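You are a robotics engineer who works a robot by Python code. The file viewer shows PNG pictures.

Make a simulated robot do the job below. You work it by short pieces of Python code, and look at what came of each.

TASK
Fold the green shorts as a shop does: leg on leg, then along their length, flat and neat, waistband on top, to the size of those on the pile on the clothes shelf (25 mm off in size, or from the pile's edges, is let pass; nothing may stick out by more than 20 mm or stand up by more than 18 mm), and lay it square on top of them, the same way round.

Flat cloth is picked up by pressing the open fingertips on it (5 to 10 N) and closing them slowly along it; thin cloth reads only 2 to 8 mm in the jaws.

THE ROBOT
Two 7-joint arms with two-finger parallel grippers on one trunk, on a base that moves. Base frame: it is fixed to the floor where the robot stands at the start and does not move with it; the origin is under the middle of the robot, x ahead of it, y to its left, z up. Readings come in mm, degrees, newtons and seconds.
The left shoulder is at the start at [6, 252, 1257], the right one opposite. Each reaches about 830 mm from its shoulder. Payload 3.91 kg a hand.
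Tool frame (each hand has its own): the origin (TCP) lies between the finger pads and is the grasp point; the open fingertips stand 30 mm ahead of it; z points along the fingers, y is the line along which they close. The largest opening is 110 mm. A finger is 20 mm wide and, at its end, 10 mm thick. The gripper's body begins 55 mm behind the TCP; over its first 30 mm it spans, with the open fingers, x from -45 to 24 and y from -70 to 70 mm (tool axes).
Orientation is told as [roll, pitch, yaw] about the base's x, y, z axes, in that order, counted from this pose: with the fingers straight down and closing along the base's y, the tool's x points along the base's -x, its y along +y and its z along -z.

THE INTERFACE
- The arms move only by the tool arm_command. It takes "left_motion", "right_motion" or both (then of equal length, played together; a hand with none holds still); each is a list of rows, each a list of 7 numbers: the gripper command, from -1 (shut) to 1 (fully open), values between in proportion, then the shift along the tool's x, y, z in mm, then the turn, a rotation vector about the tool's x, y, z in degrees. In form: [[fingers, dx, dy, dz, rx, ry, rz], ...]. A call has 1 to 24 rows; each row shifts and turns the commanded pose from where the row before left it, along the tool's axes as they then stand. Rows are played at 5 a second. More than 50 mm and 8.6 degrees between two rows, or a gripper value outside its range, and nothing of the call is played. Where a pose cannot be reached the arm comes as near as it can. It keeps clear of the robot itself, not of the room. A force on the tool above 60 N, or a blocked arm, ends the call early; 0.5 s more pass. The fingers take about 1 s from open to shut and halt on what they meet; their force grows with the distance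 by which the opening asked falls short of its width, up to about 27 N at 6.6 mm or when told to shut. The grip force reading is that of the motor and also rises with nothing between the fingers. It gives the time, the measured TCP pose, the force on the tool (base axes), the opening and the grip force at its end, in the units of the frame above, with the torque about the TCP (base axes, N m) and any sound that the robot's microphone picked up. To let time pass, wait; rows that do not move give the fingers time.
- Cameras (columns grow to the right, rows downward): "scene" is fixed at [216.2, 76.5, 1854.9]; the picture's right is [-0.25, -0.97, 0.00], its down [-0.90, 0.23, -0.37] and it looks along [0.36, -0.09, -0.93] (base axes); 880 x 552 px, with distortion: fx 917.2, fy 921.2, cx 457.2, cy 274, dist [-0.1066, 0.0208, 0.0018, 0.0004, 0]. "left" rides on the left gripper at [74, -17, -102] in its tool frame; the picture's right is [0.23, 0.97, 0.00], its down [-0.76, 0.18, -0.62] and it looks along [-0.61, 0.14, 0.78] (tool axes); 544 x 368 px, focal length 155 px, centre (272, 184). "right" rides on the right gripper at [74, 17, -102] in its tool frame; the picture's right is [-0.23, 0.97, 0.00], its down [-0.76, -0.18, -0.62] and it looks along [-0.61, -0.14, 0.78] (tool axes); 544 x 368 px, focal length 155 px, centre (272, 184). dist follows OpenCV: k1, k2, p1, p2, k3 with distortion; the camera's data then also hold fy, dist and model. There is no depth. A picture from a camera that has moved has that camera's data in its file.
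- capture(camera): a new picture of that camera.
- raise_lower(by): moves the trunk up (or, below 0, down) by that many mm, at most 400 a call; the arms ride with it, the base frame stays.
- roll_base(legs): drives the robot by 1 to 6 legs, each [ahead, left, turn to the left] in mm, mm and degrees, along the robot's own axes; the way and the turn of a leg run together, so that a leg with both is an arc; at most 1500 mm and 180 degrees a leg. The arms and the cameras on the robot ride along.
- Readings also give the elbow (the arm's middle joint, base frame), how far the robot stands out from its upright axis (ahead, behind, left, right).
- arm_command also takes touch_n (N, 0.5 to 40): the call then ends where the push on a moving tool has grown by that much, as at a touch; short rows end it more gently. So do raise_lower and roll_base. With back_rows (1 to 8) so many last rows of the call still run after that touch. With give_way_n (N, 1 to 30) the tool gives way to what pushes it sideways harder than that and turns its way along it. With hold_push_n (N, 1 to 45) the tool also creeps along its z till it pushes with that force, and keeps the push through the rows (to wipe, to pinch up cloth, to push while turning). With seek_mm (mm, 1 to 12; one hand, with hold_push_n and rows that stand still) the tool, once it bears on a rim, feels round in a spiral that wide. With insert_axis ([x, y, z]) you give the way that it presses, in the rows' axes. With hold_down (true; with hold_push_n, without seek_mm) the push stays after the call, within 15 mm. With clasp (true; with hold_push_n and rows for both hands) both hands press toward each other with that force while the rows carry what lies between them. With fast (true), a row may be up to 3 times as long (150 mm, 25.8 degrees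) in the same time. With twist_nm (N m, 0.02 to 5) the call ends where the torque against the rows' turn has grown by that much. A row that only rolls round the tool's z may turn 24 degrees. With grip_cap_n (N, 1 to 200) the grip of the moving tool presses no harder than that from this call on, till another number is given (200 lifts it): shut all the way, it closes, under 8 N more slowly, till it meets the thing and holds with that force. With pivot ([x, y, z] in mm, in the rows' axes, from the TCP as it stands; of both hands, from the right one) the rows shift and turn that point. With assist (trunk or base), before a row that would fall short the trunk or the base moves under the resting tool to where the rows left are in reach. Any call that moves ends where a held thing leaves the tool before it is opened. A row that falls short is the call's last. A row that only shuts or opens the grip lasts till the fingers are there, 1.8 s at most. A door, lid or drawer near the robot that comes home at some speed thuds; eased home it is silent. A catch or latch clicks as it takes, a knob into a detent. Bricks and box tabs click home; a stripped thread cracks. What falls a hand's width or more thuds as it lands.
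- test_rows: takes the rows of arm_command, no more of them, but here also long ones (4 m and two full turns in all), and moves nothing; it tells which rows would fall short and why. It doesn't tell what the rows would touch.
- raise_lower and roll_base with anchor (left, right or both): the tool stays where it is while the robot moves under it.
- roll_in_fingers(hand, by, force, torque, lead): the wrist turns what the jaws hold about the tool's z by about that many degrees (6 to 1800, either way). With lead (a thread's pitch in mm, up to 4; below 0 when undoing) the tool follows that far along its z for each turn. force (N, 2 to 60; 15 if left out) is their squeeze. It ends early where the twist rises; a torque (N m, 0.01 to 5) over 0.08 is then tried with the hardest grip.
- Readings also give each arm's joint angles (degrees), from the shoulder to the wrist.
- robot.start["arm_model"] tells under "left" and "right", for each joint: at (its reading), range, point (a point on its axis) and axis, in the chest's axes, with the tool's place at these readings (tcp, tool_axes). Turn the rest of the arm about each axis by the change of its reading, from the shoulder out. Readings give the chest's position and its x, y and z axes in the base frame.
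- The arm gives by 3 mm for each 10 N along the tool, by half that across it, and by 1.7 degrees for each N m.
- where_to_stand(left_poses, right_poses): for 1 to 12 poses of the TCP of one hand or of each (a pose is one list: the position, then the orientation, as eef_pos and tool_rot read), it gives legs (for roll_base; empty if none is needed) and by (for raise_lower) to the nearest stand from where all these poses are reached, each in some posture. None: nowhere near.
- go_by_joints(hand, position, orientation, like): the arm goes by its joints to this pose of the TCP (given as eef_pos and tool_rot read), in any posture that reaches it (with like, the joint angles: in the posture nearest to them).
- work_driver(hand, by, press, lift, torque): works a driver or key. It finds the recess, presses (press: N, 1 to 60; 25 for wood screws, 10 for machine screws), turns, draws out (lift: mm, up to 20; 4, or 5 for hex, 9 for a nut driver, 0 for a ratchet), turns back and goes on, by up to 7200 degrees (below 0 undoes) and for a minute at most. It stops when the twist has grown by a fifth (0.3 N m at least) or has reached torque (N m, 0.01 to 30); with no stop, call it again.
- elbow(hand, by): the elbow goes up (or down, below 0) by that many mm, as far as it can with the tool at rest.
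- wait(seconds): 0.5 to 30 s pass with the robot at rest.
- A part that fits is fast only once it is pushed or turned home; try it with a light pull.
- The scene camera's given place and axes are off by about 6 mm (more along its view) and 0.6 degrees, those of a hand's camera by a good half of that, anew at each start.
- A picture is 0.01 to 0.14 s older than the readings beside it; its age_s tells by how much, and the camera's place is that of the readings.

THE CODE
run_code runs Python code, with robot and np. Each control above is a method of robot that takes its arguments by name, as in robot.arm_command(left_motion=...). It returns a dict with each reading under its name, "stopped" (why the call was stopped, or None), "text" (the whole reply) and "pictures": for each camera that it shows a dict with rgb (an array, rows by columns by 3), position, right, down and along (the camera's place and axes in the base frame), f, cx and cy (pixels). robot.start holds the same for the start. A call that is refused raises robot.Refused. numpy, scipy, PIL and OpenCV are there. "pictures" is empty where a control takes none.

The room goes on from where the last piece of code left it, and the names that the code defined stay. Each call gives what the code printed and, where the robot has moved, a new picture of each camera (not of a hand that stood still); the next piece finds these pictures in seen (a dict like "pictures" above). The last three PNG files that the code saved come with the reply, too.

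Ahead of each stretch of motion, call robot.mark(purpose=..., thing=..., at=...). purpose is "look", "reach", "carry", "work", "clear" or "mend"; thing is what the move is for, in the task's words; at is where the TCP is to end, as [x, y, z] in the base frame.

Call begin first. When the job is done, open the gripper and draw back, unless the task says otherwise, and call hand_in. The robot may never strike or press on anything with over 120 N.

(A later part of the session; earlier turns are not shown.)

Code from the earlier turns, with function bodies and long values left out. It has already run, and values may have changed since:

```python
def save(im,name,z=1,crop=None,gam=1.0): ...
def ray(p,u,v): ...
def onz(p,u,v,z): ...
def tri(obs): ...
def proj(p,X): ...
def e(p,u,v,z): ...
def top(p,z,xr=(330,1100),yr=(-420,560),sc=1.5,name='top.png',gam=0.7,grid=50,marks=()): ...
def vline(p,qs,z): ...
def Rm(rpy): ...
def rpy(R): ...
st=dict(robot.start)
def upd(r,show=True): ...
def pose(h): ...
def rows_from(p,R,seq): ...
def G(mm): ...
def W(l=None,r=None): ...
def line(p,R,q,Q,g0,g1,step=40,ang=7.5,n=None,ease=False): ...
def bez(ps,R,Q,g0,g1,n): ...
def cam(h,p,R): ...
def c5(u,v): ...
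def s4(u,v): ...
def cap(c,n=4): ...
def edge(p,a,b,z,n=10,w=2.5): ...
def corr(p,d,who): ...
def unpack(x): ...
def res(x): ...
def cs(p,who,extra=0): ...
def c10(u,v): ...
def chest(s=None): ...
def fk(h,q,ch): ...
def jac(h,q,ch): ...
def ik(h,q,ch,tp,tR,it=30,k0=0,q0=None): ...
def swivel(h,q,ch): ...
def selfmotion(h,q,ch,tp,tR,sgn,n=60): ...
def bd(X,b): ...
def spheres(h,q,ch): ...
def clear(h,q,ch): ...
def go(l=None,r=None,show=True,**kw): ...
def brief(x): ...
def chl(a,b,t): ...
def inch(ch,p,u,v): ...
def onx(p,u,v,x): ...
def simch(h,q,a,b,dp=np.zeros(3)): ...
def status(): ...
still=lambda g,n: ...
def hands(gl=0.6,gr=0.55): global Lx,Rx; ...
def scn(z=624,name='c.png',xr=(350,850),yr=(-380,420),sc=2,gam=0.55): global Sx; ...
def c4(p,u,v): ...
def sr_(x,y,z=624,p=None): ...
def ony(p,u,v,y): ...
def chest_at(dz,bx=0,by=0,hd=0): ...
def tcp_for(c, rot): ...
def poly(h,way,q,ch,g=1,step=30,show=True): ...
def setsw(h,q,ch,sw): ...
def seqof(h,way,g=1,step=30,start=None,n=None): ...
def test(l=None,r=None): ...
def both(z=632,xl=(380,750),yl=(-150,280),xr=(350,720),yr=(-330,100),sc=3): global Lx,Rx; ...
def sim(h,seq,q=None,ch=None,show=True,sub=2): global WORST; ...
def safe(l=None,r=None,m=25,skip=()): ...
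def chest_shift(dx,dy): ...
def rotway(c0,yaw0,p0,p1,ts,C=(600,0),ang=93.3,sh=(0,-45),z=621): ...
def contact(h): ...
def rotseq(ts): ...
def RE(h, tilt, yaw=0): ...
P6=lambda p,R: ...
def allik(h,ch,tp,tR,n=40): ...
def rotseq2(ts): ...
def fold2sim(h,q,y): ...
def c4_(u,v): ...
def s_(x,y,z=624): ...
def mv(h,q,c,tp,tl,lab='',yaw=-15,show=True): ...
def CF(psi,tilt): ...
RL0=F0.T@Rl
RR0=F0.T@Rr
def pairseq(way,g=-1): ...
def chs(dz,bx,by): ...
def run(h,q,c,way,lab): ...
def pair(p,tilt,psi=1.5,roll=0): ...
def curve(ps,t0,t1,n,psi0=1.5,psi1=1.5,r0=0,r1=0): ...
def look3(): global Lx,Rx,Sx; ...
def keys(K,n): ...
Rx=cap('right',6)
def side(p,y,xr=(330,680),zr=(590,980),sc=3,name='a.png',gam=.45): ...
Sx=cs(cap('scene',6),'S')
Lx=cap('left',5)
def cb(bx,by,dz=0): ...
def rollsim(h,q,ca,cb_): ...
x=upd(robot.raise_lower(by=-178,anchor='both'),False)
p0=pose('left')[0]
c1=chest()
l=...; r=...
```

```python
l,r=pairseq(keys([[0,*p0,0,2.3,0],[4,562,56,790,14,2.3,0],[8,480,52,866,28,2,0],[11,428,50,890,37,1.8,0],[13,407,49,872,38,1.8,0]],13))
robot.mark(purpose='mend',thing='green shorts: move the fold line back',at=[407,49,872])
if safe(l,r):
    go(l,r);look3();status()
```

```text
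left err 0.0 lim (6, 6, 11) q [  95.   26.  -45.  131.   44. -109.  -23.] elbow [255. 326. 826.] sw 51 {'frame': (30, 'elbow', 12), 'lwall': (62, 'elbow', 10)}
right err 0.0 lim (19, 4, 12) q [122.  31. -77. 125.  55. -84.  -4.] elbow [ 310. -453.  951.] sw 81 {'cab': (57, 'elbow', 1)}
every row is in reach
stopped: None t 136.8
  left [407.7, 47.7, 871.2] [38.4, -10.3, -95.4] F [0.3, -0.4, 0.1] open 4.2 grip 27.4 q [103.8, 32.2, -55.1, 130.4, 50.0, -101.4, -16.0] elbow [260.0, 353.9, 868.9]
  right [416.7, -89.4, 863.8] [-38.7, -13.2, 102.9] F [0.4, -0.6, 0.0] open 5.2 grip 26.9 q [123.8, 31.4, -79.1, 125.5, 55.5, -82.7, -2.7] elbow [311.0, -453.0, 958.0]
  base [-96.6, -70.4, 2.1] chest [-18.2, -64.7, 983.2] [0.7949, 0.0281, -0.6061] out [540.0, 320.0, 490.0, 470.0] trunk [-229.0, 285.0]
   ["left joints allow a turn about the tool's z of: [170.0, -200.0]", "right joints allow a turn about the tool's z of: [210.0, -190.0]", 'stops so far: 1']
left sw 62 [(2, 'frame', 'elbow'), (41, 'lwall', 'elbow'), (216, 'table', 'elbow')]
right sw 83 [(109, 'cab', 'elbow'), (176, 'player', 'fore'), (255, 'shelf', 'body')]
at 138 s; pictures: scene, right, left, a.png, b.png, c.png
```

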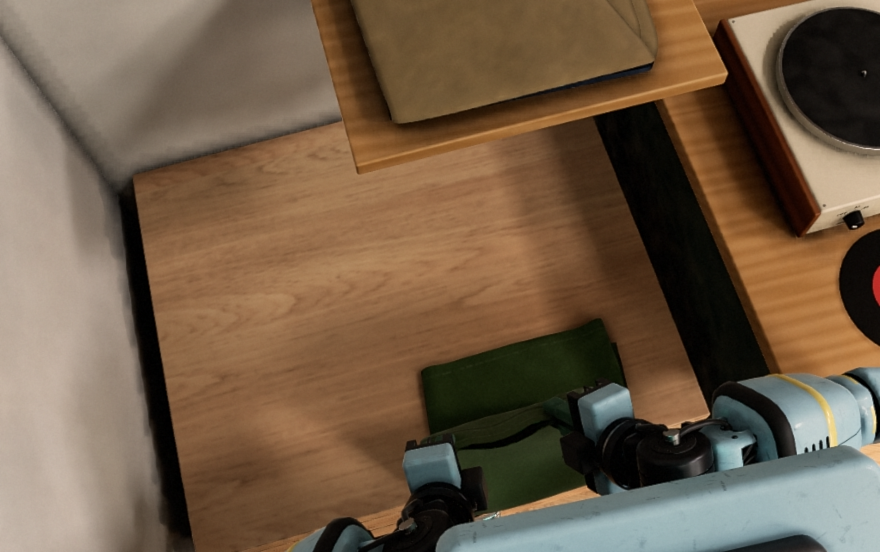

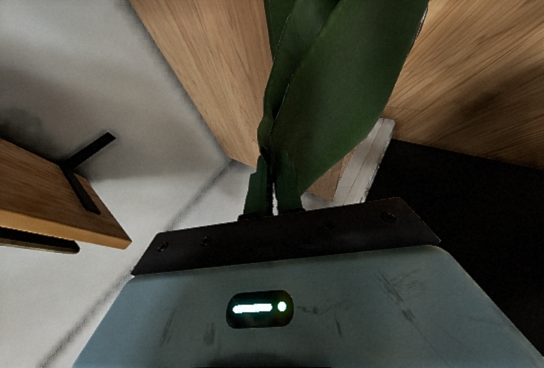

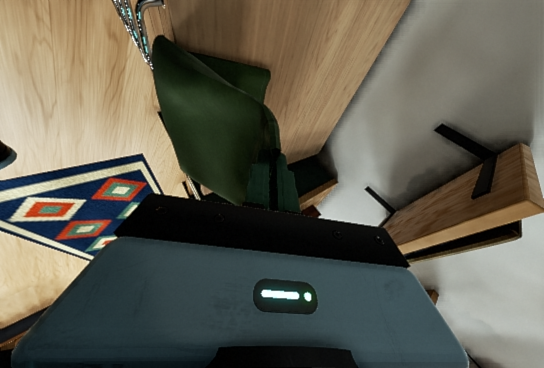

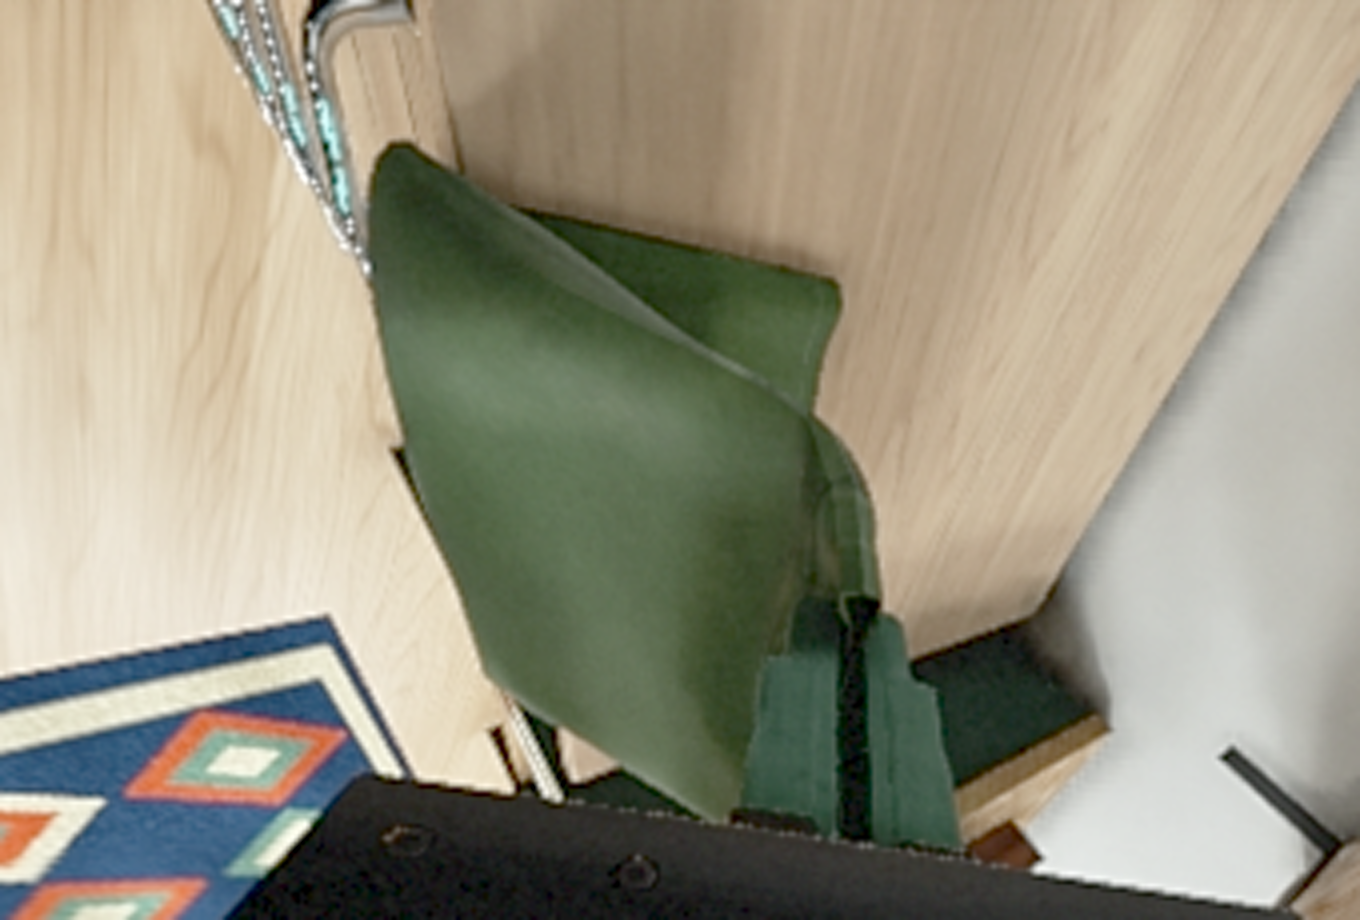

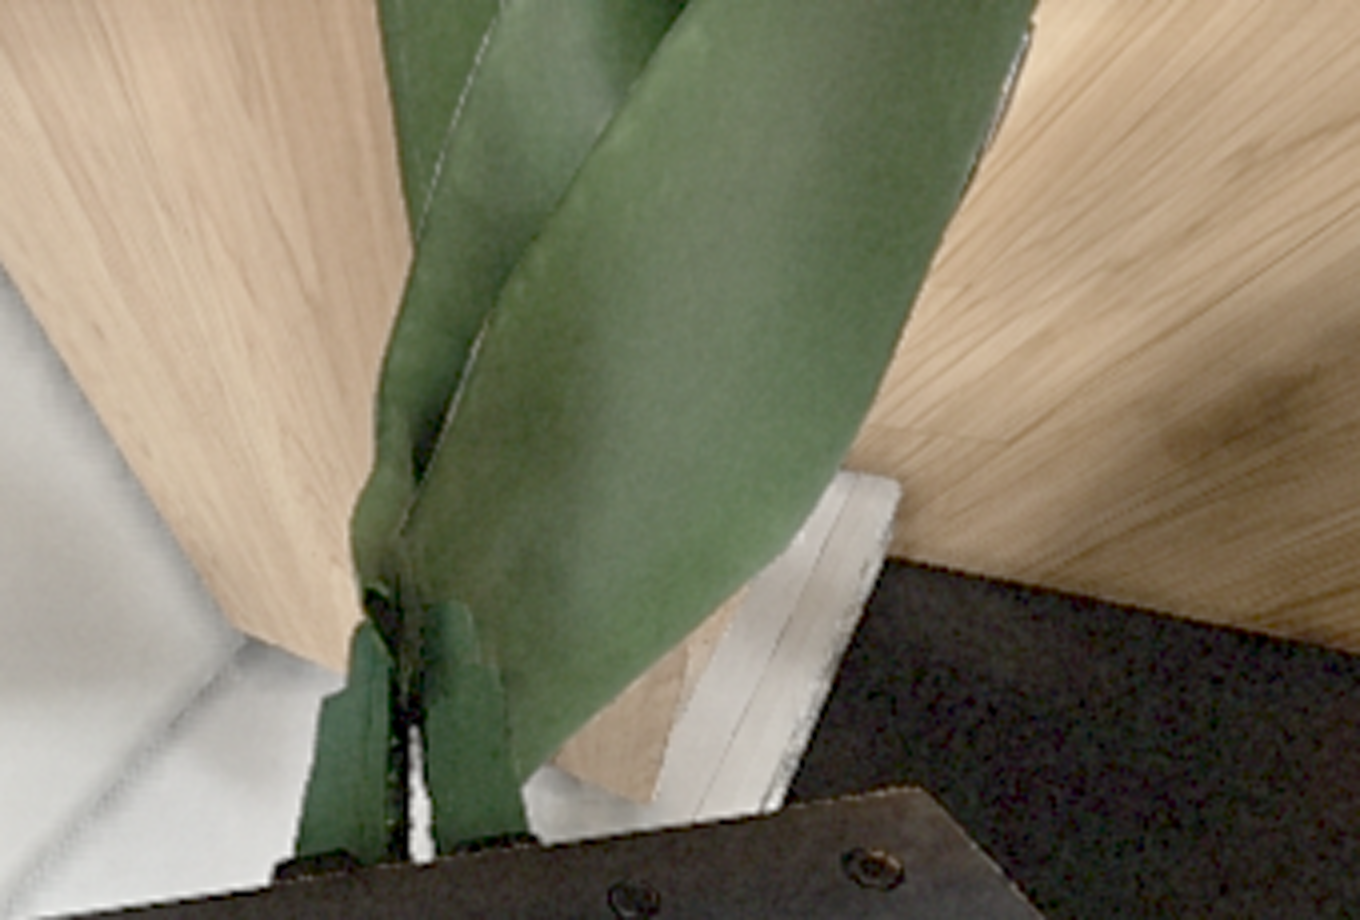

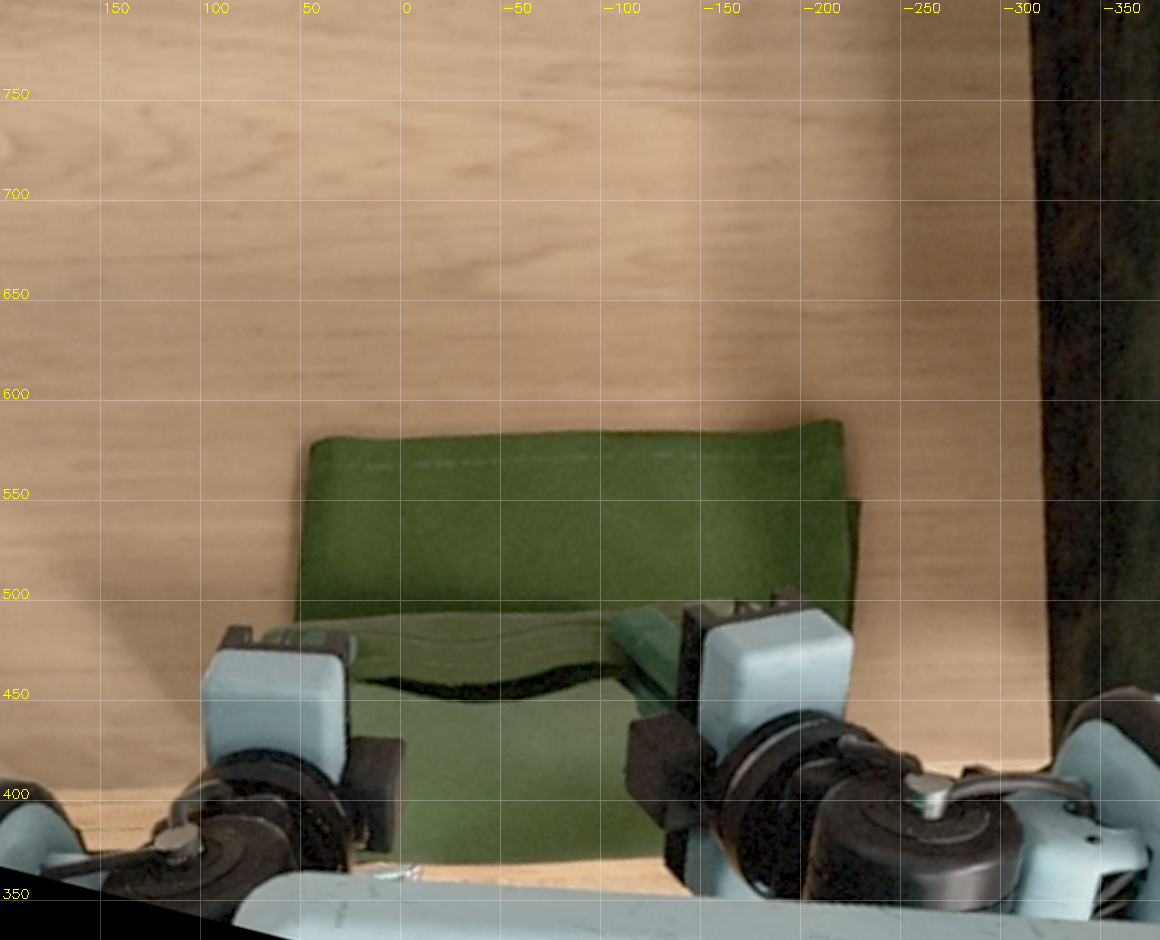

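```python
p0=pose('left')[0]
Wd=keys([[0,*p0,38,1.8,0],[3,462,52,820,26,2,0],[6,522,55,764,15,2.3,0],[9,572,57,712,5,2.3,0],[11,592,58,686,0,2.3,0]],12)
l,r=pairseq(Wd);print(safe(l,r))
q=np.array(st['left_joint angles'])
for i,qq in enumerate(sim('left',l,show=False)): print(i,qq.round(0),clear('left',qq,chest())[:1])
q2=setsw('left',q,chest(),53);print(q2.round(0),fk('left',q2,chest())[2][3].round(0));sim('left',l,q2)
```

```text
left err 0.0 lim (16, 6, 0) q [107.   8. -59.  44.  67. -87. -60.] elbow [306. 219. 869.] sw 57 {'frame': (3, 'elbow', 0), 'lwall': (42, 'elbow', 0)}
right err 0.0 lim (23, 4, 0) q [113.   1. -78.  32.  88. -76. -62.] elbow [ 330. -279.  897.] sw 75 {'cab': (48, 'elbow', 8)}
every row is in reach
False
0 [103.  32. -55. 126.  52. -99. -19.] [(3, 'frame', 'elbow')]
1 [102.  32. -55. 120.  54. -97. -21.] [(6, 'frame', 'elbow')]
2 [102.  31. -56. 115.  55. -96. -24.] [(10, 'frame', 'elbow')]
3 [101.  29. -56. 109.  57. -94. -27.] [(15, 'frame', 'elbow')]
4 [101.  28. -56. 102.  58. -93. -31.] [(22, 'frame', 'elbow')]
5 [101.  26. -57.  95.  60. -91. -35.] [(31, 'frame', 'elbow')]
6 [102.  23. -57.  87.  61. -91. -38.] [(43, 'frame', 'elbow')]
7 [102.  21. -58.  79.  63. -90. -42.] [(57, 'frame', 'elbow')]
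8 [103.  18. -58.  70.  64. -89. -47.] [(74, 'frame', 'elbow')]
9 [104.  14. -58.  61.  65. -88. -51.] [(91, 'frame', 'elbow')]
10 [106.  11. -59.  53.  66. -88. -55.] [(109, 'frame', 'elbow')]
11 [107.   8. -59.  44.  67. -87. -60.] [(119, 'table', 'body')]
[  95.   26.  -45.  130.   44. -110.  -24.] [256. 321. 822.]
left err 0.0 lim (8, 6, 0) q [104.   5. -48.  44.  56. -91. -62.] elbow [302. 208. 856.] sw 46 {'frame': (34, 'elbow', 0), 'lwall': (68, 'elbow', 0)}
at 141 s; pictures: scene
```

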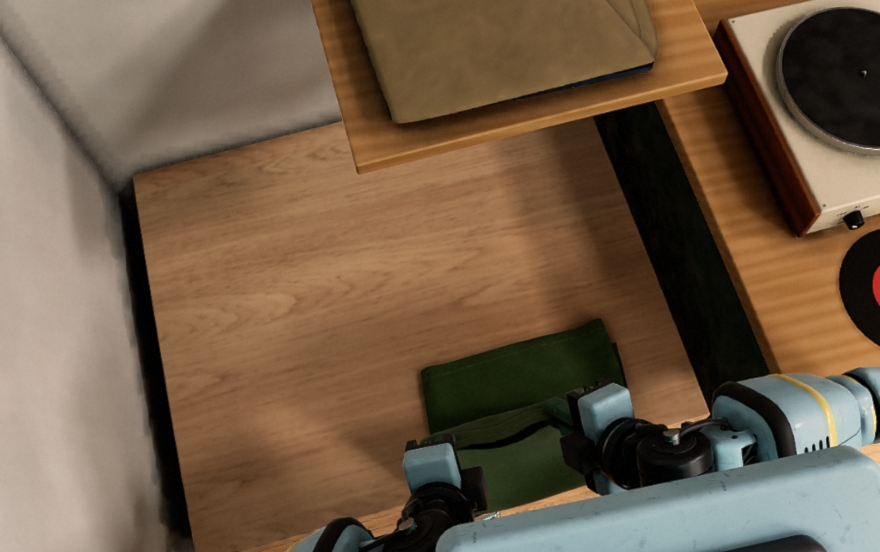

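```python
l,r=pairseq(keys([[0,*p0,38,1.8,0],[3,450,51,828,29,2,0],[6,495,54,786,20,2.2,0]],6))
robot.mark(purpose='work',thing='green shorts: fold along their length',at=[592,58,686])
go(l,r);look3();status()
```

```text
stopped: None t 142.7
  left [495.0, 53.7, 786.4] [20.7, -12.0, -91.6] F [0.2, -0.7, -0.2] open 4.2 grip 27.2 q [100.7, 27.6, -56.6, 101.8, 57.6, -92.4, -31.1] elbow [266.0, 329.2, 848.9]
  right [504.2, -85.3, 776.3] [-20.7, -15.8, 98.5] F [0.3, -0.5, 0.7] open 5.2 grip 27.0 q [116.5, 25.8, -79.8, 96.4, 69.0, -73.4, -23.3] elbow [319.2, -422.9, 917.9]
  base [-96.6, -70.4, 2.1] chest [-18.3, -64.8, 983.2] [0.795, 0.0281, -0.6059] out [640.0, 320.0, 460.0, 440.0] trunk [-229.0, 285.0]
   ["left joints allow a turn about the tool's z of: [150.0, -230.0]", "right joints allow a turn about the tool's z of: [240.0, -150.0]", 'stops so far: 1']
left sw 59 [(23, 'frame', 'elbow'), (55, 'lwall', 'elbow'), (192, 'shelf', 'body')]
right sw 79 [(69, 'cab', 'elbow'), (149, 'player', 'fore'), (185, 'table', 'body')]
at 143 s; pictures: scene, right, left, a.png, b.png, c.png
```

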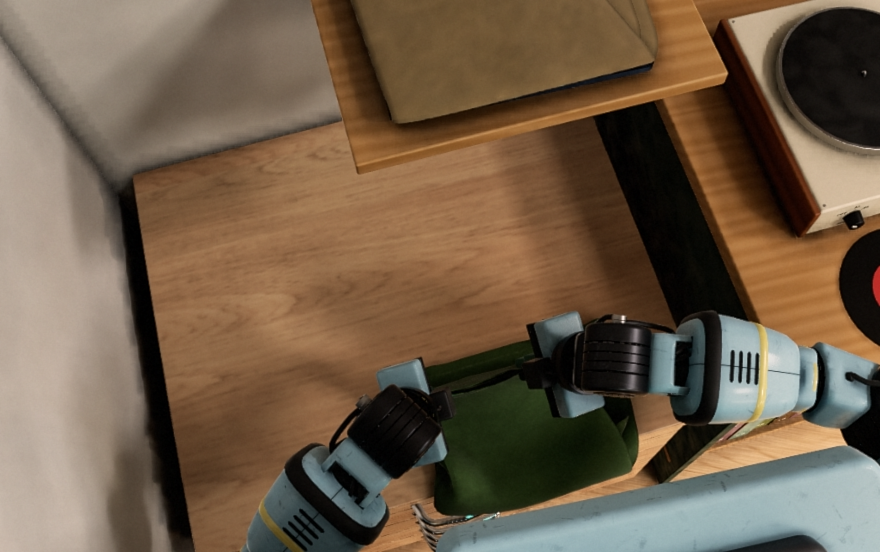

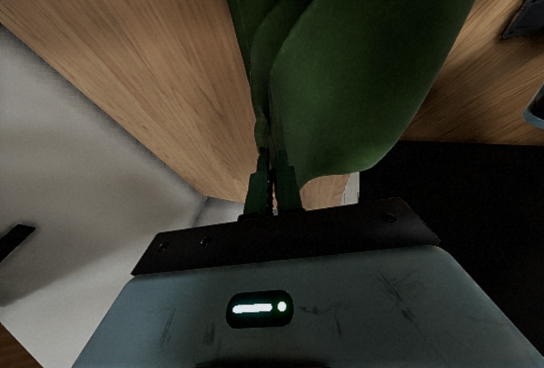

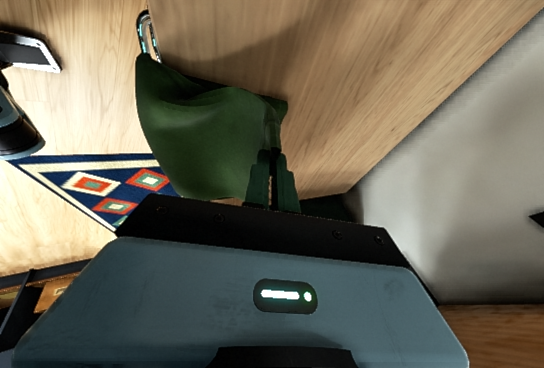

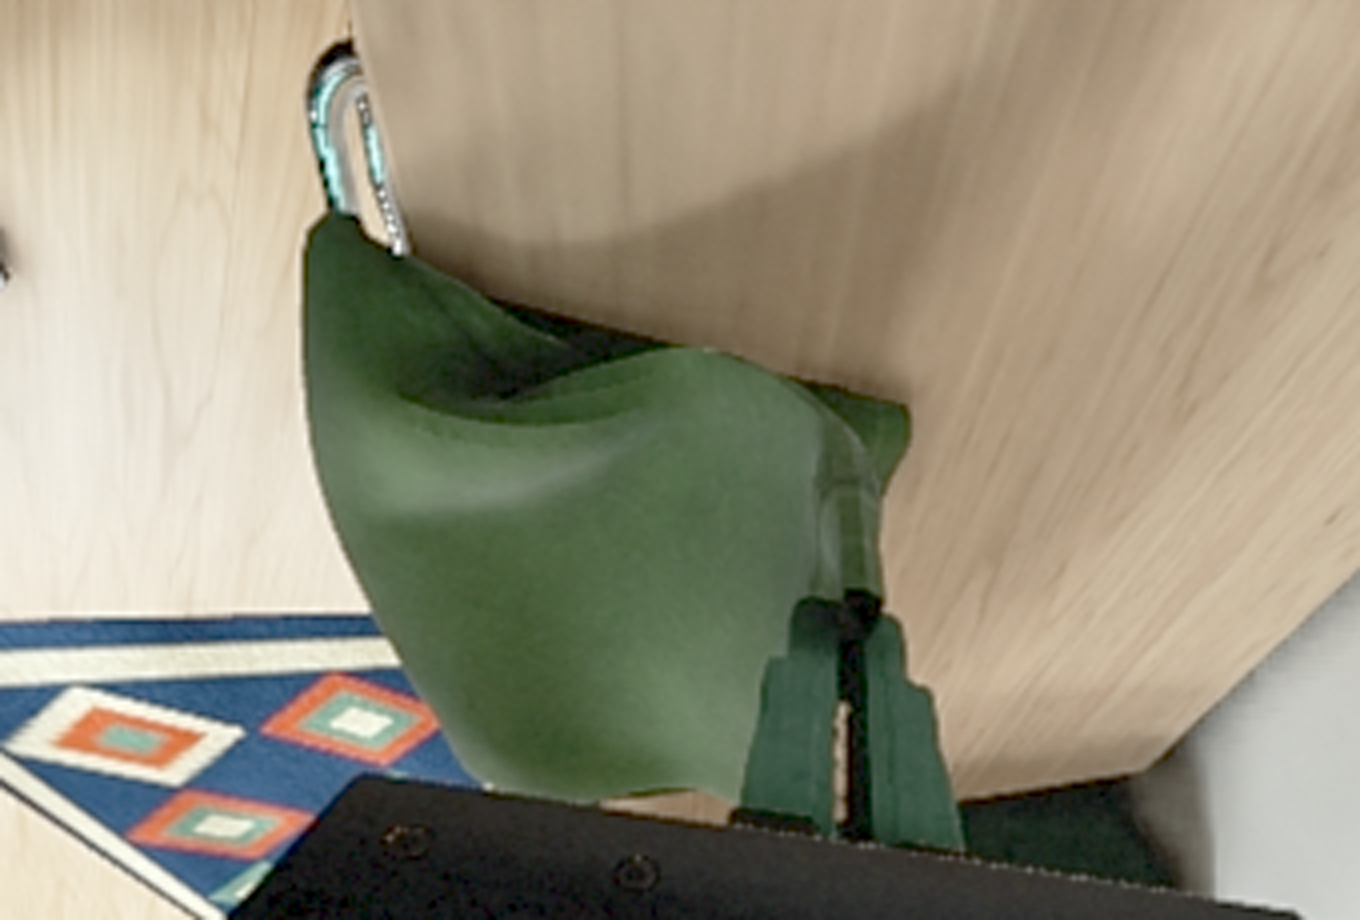

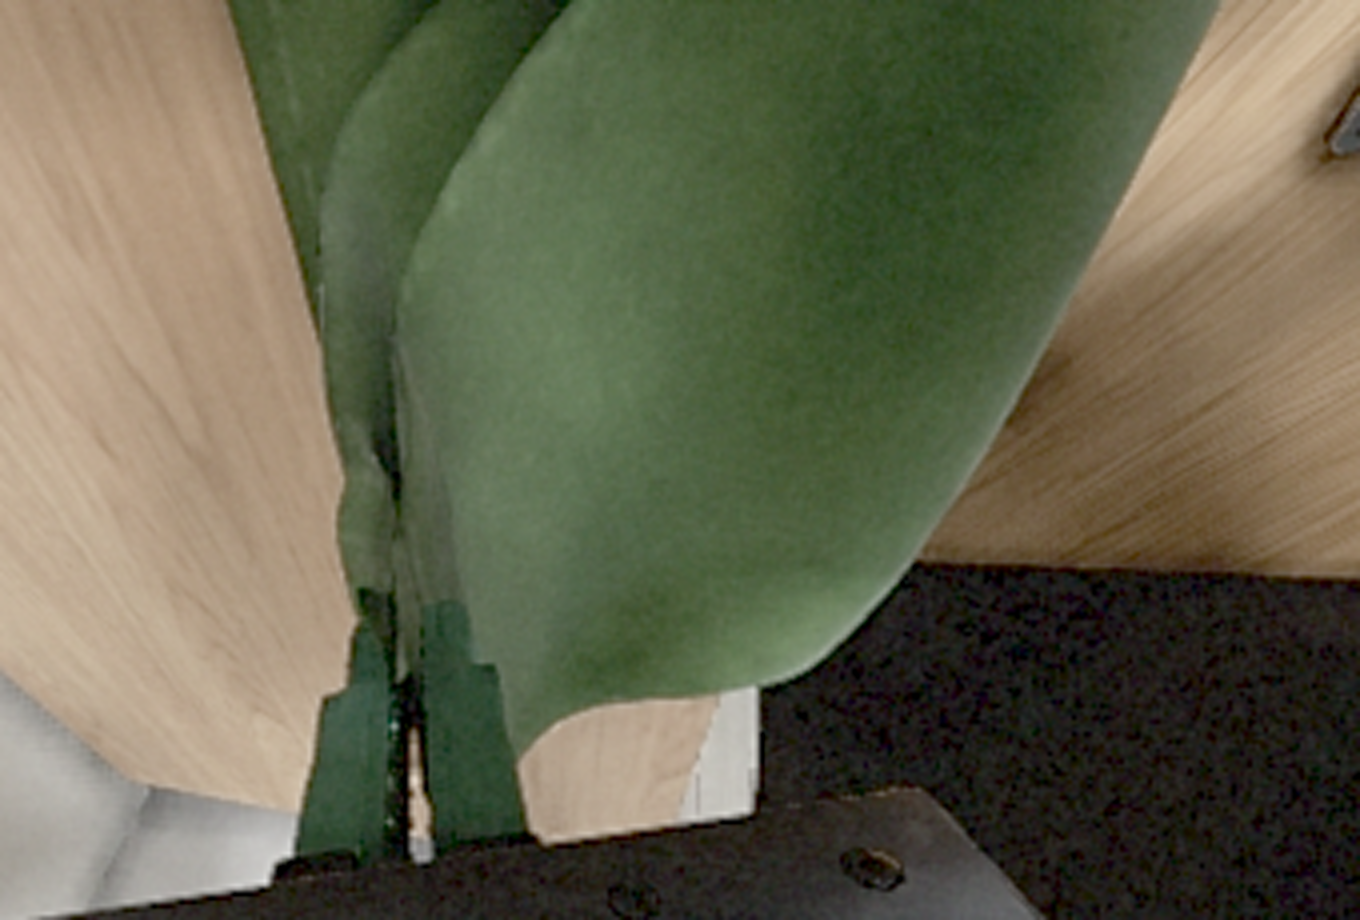

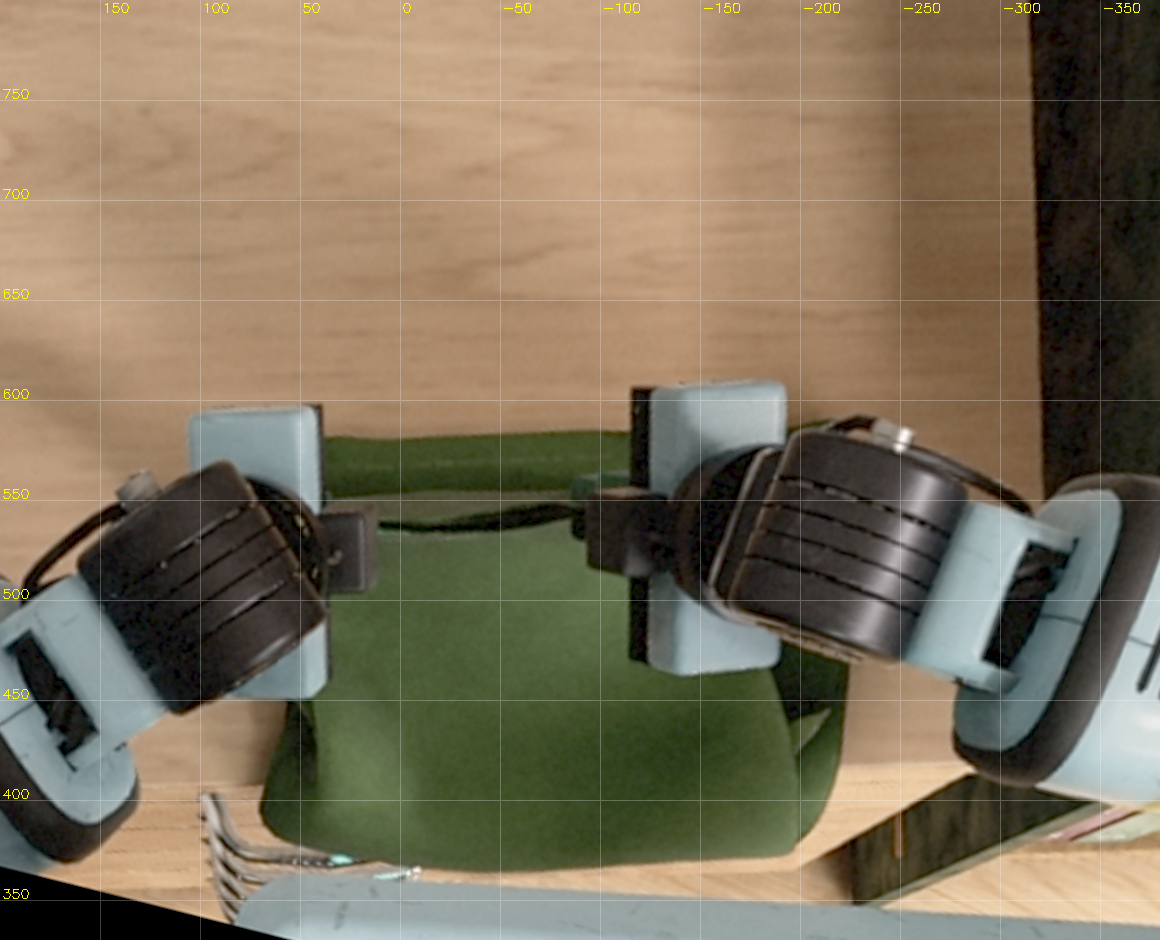

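```python
p0=pose('left')[0]
l,r=pairseq(keys([[0,*p0,20,2.2,0],[3,548,57,755,12,2.0,0],[6,590,59,712,4,1.8,0],[8,600,60,690,1,1.8,0]],8))
if safe(l,r,m=20):
    go(l,r);look3();status()
```

```text
left err 0.0 lim (23, 6, 0) q [108.   7. -58.  41.  66. -86. -62.] elbow [308. 213. 875.] sw 56 {'frame': (32, 'elbow', 0), 'lwall': (60, 'elbow', 0)}
right err 0.0 lim (22, 2, 7) q [114.  -1. -77.  29.  87. -76. -64.] elbow [ 330. -270.  900.] sw 74 {'cab': (52, 'elbow', 3)}
every row is in reach
stopped: None t 145.2
  left [600.2, 59.8, 690.0] [0.8, -12.6, -87.7] F [-0.1, -0.5, 0.5] open 4.2 grip 26.7 q [107.8, 6.6, -57.6, 41.0, 65.6, -86.8, -61.9] elbow [307.9, 211.9, 874.0]
  right [604.7, -80.1, 680.0] [-0.3, -17.3, 92.8] F [0.1, 0.1, 0.7] open 5.2 grip 26.9 q [113.7, -1.2, -76.1, 28.3, 86.7, -76.5, -64.5] elbow [329.8, -268.0, 899.9]
  base [-96.6, -70.4, 2.1] chest [-18.2, -64.7, 983.0] [0.7948, 0.0281, -0.6062] out [760.0, 320.0, 350.0, 310.0] trunk [-229.0, 285.0]
   ["left joints allow a turn about the tool's z of: [110.0, -240.0]", "right joints allow a turn about the tool's z of: [230.0, -100.0]", 'stops so far: 1']
left sw 56 [(123, 'table', 'body'), (125, 'shelf', 'wrist'), (136, 'frame', 'elbow')]
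right sw 73 [(78, 'cab', 'fore'), (110, 'table', 'body'), (133, 'shelf', 'wrist')]
at 145 s; pictures: scene, right, left, a.png, b.png, c.png
```

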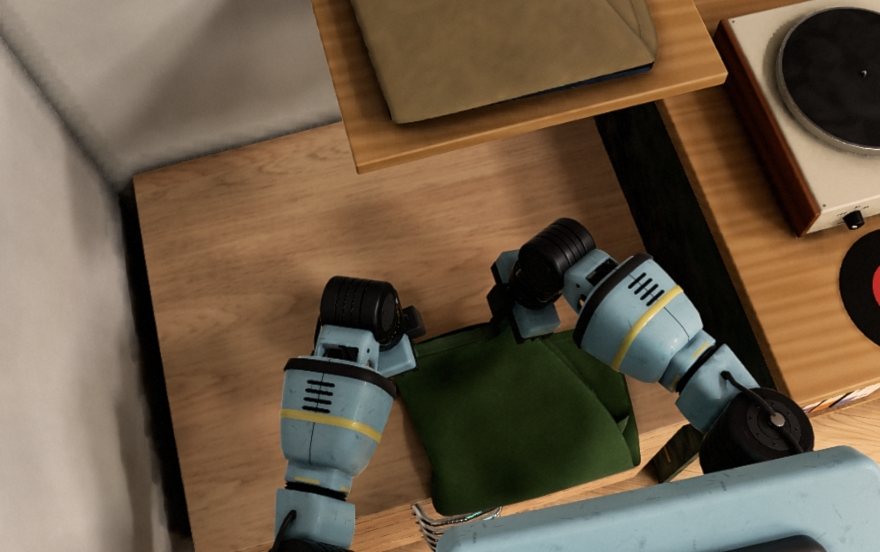

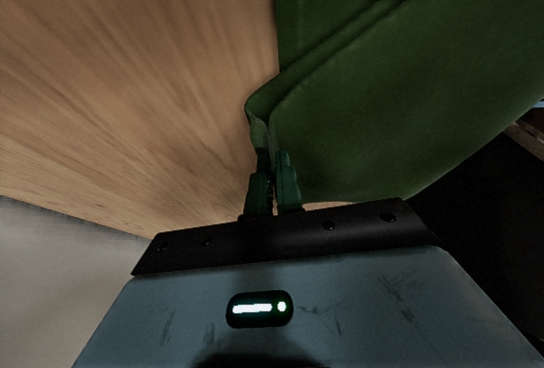

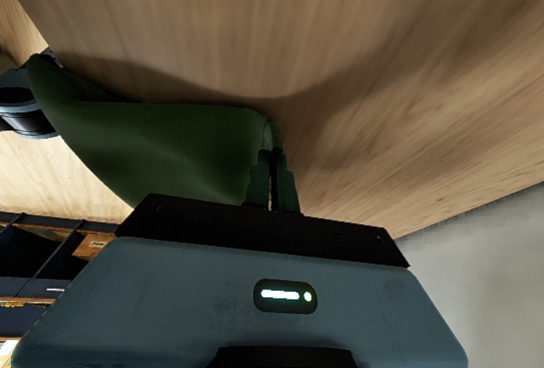

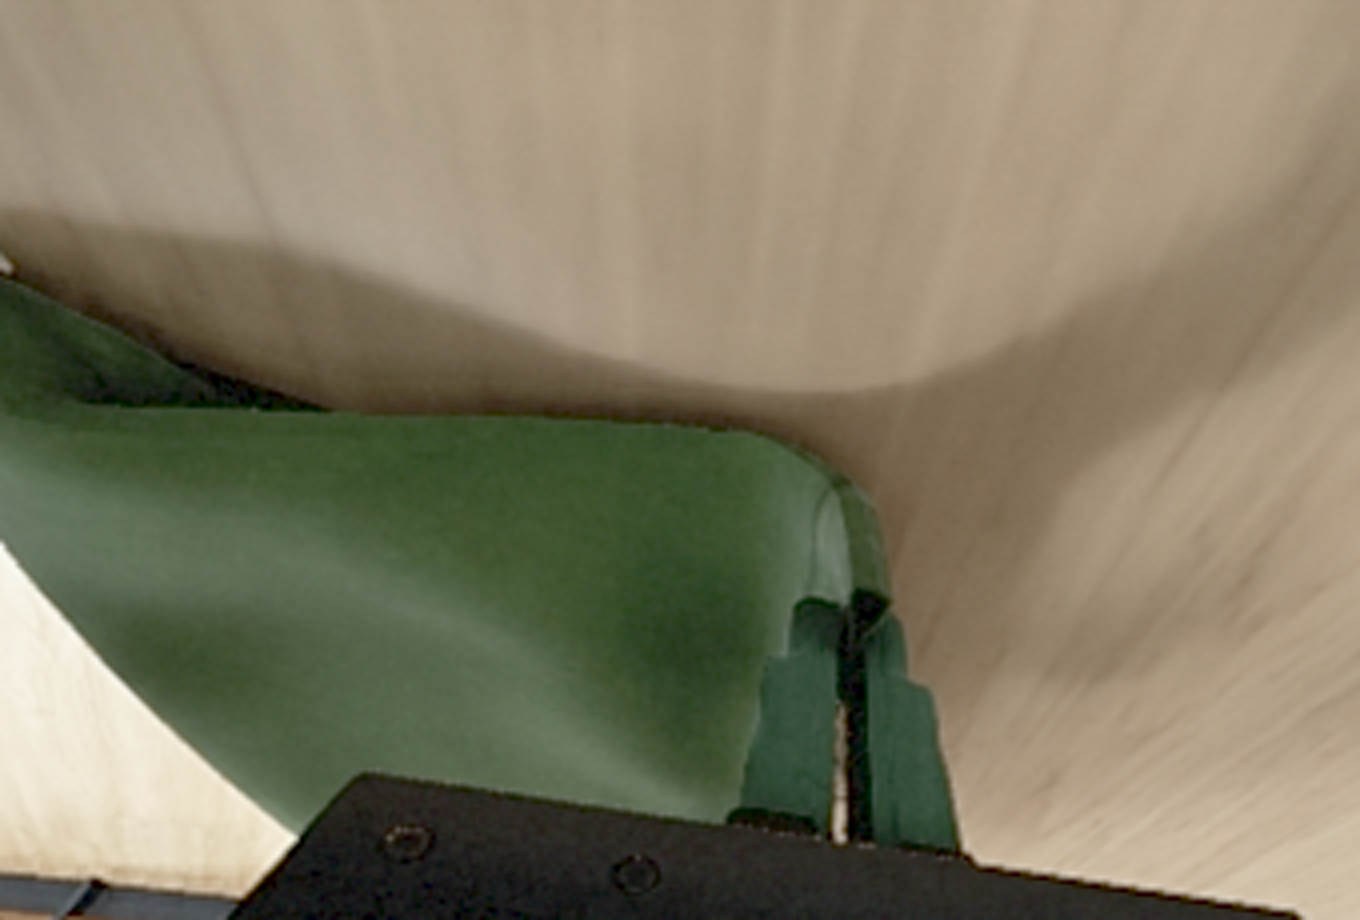

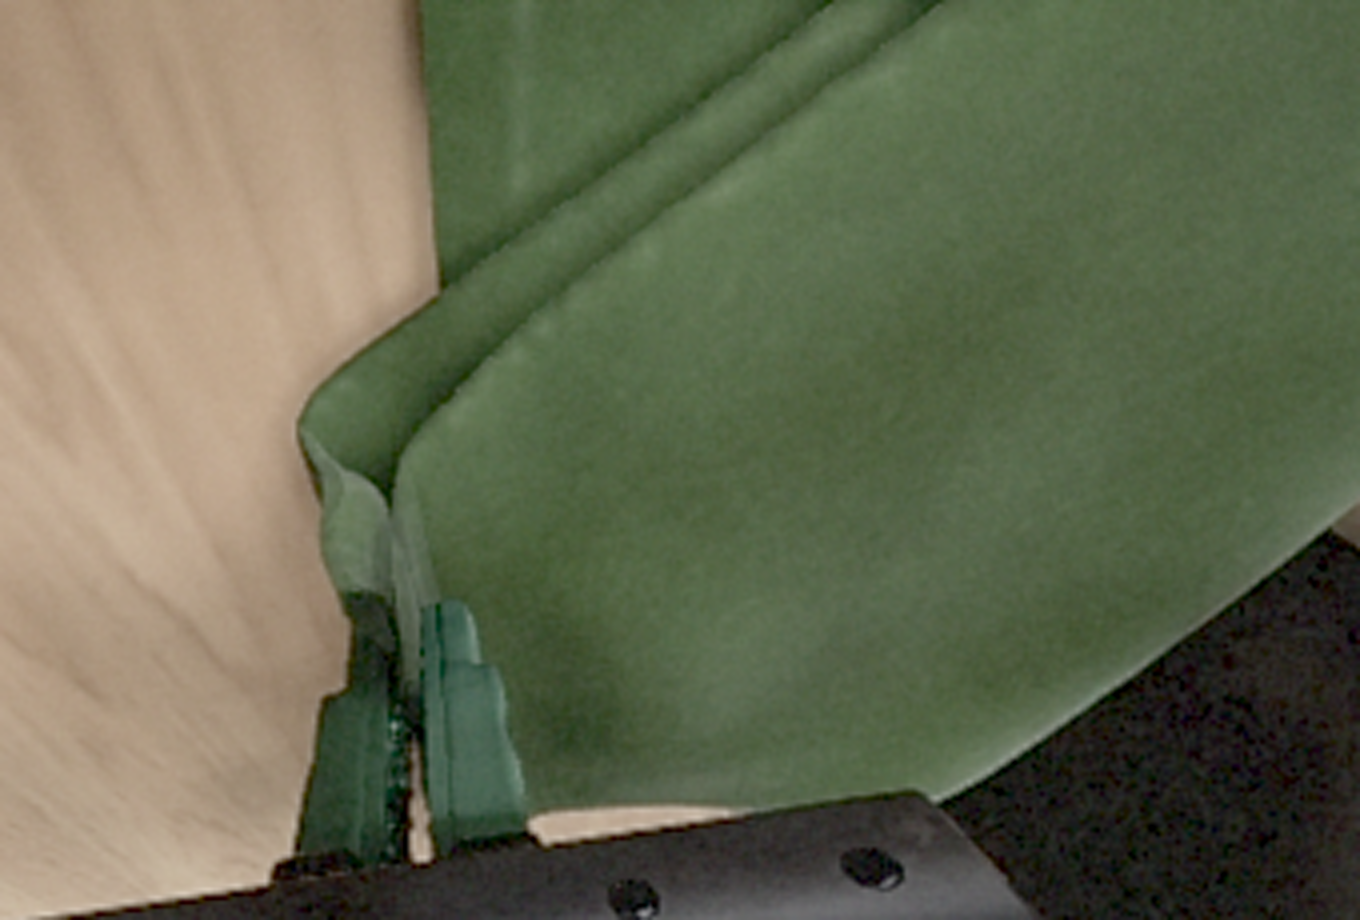

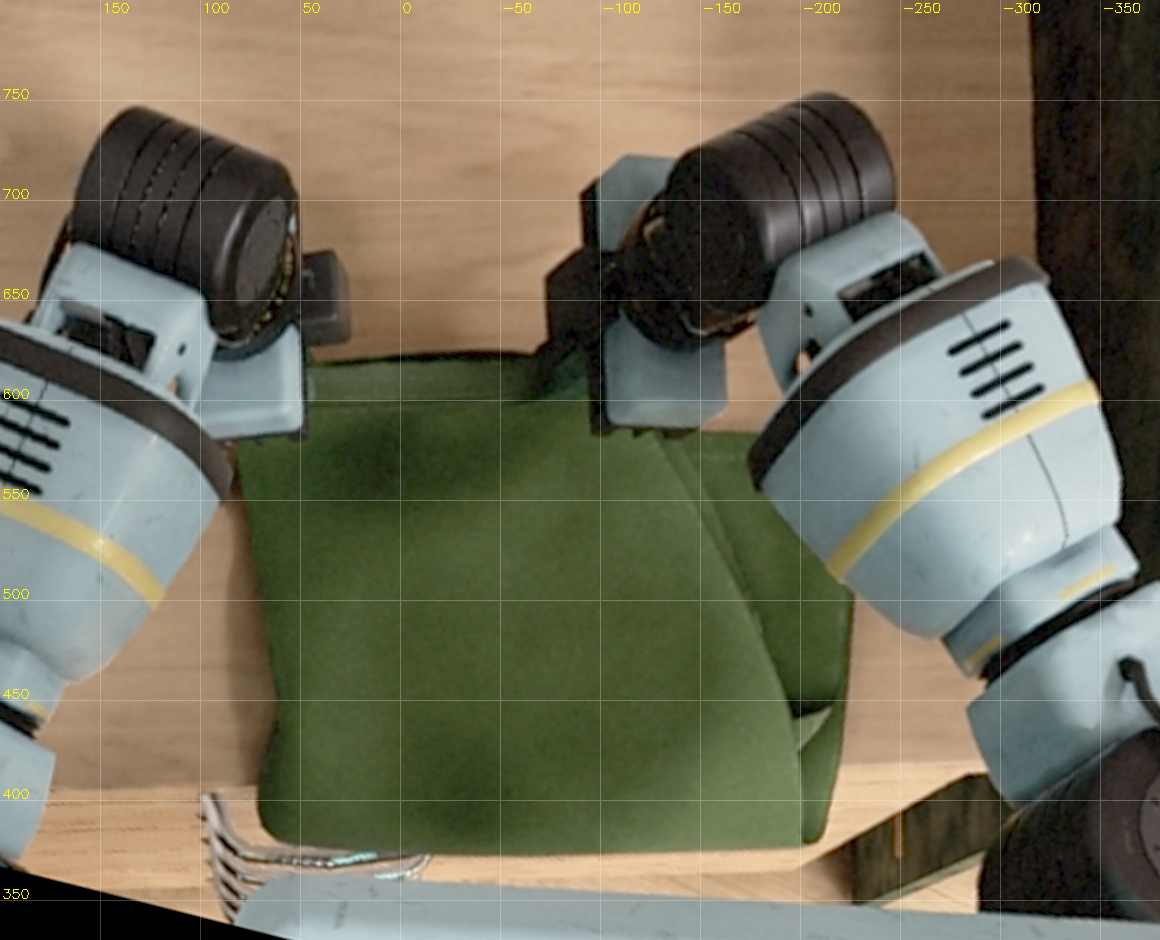

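```python
def low(p,R,op):
    pts=[p+R@[x,s*(op/2+d),30] for x in(-10,10) for s in(-1,1) for d in(0,10)]
    return min(pts,key=lambda v:v[2])
def at_low(h,xy,z,tilt,op,psi=1.8):
    R=CF(psi,tilt)@(RL0 if h=='left' else RR0);lo=low(np.zeros(3),R,op)
    return np.array([xy[0],xy[1],z-lo[2]]),R
p0=pose('left')[0]
l,r=pairseq(keys([[0,*p0,1,1.8,0],[2,612,60,684,4,1.2,0],[4,622,60,678,7,0.8,0]],4))
for h,s,y in(('left',l,60),('right',r,-80)):
    g,p,R=s[-1]
    s+=[(G(16),p,R),(G(28),p,R)]
    a,A=at_low(h,(645,y),635,14,30);b,B=at_low(h,(668,y),632,20,30)
    s+=line(p,R,a,A,G(30),G(30),n=3)+line(a,A,b,B,G(30),G(30),n=3)
    print(h,a.round(0),b.round(0),low(b,B,30).round(0),low(p,R,4).round(0))
print(safe(l,r))
```

```text
left [645.  60. 672.] [668.  60. 670.] [655.  62. 632.] [614.  63. 645.]
right [645. -80. 672.] [668. -80. 670.] [655. -81. 632.] [617. -80. 635.]
left err 0.0 lim (25, 2, 11) q [108.   2. -59.  30.  59. -64. -70.] elbow [309. 188. 875.] sw 56 {}
right err 0.0 lim (15, 4, 11) q [113.  -6. -77.  17.  82. -57. -74.] elbow [ 324. -241.  898.] sw 74 {}
every row is in reach
True
at 145 s; pictures: scene
```

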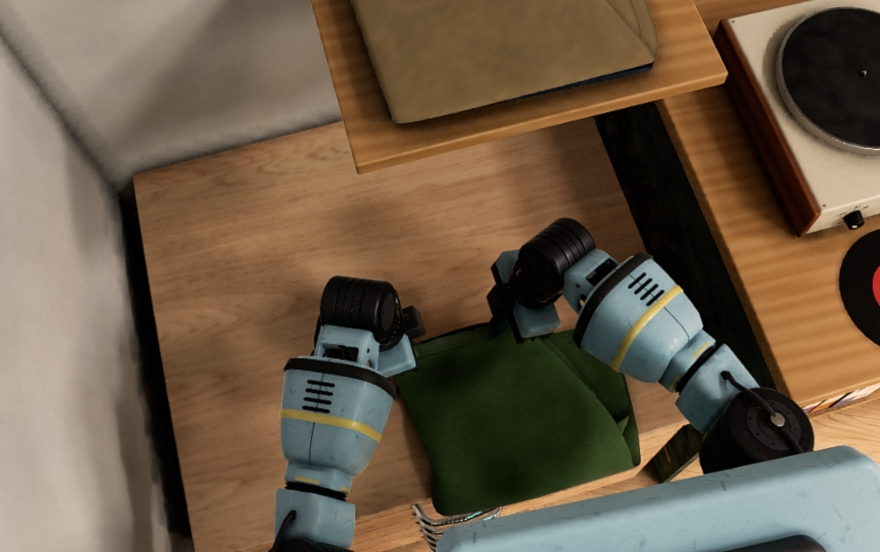

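```python
robot.mark(purpose='work',thing='green shorts: fold along their length',at=[622,60,678])
go(l[:4],r[:4])
def look4(z=630):
    global Lx,Rx,Sx
    Lx=cap('left',3);Rx=cap('right',3);Sx=cs(cap('scene',3),'S')
    save(Lx['rgb'],'a.png',4,crop=(0,10,340,240),gam=.5);save(Rx['rgb'],'b.png',4,crop=(204,0,544,230),gam=.5);top(Sx,z,xr=(330,730),yr=(-300,160),sc=2.6,name='c.png',gam=.5,grid=25)
look4()
```

```text
stopped: None t 146.5
  left [621.8, 60.2, 677.6] [6.8, -13.0, -89.8] F [0.0, -1.2, 0.1] open 4.2 grip 26.6 q [107.5, 5.3, -57.7, 37.3, 63.4, -79.6, -65.9] elbow [307.9, 204.9, 873.1]
  right [624.4, -79.2, 668.3] [-6.8, -16.7, 93.1] F [-0.4, 0.3, 0.7] open 5.2 grip 27.4 q [112.9, -2.3, -76.7, 26.2, 83.7, -69.7, -65.1] elbow [328.1, -262.0, 894.9]
  base [-96.6, -70.4, 2.1] chest [-18.2, -64.8, 983.0] [0.7949, 0.0282, -0.6061] out [770.0, 320.0, 340.0, 310.0] trunk [-229.0, 285.0]
   ["left joints allow a turn about the tool's z of: [100.0, -240.0]", "right joints allow a turn about the tool's z of: [230.0, -100.0]", 'stops so far: 1']
at 146 s; pictures: scene, right, left, a.png, b.png, c.png
```

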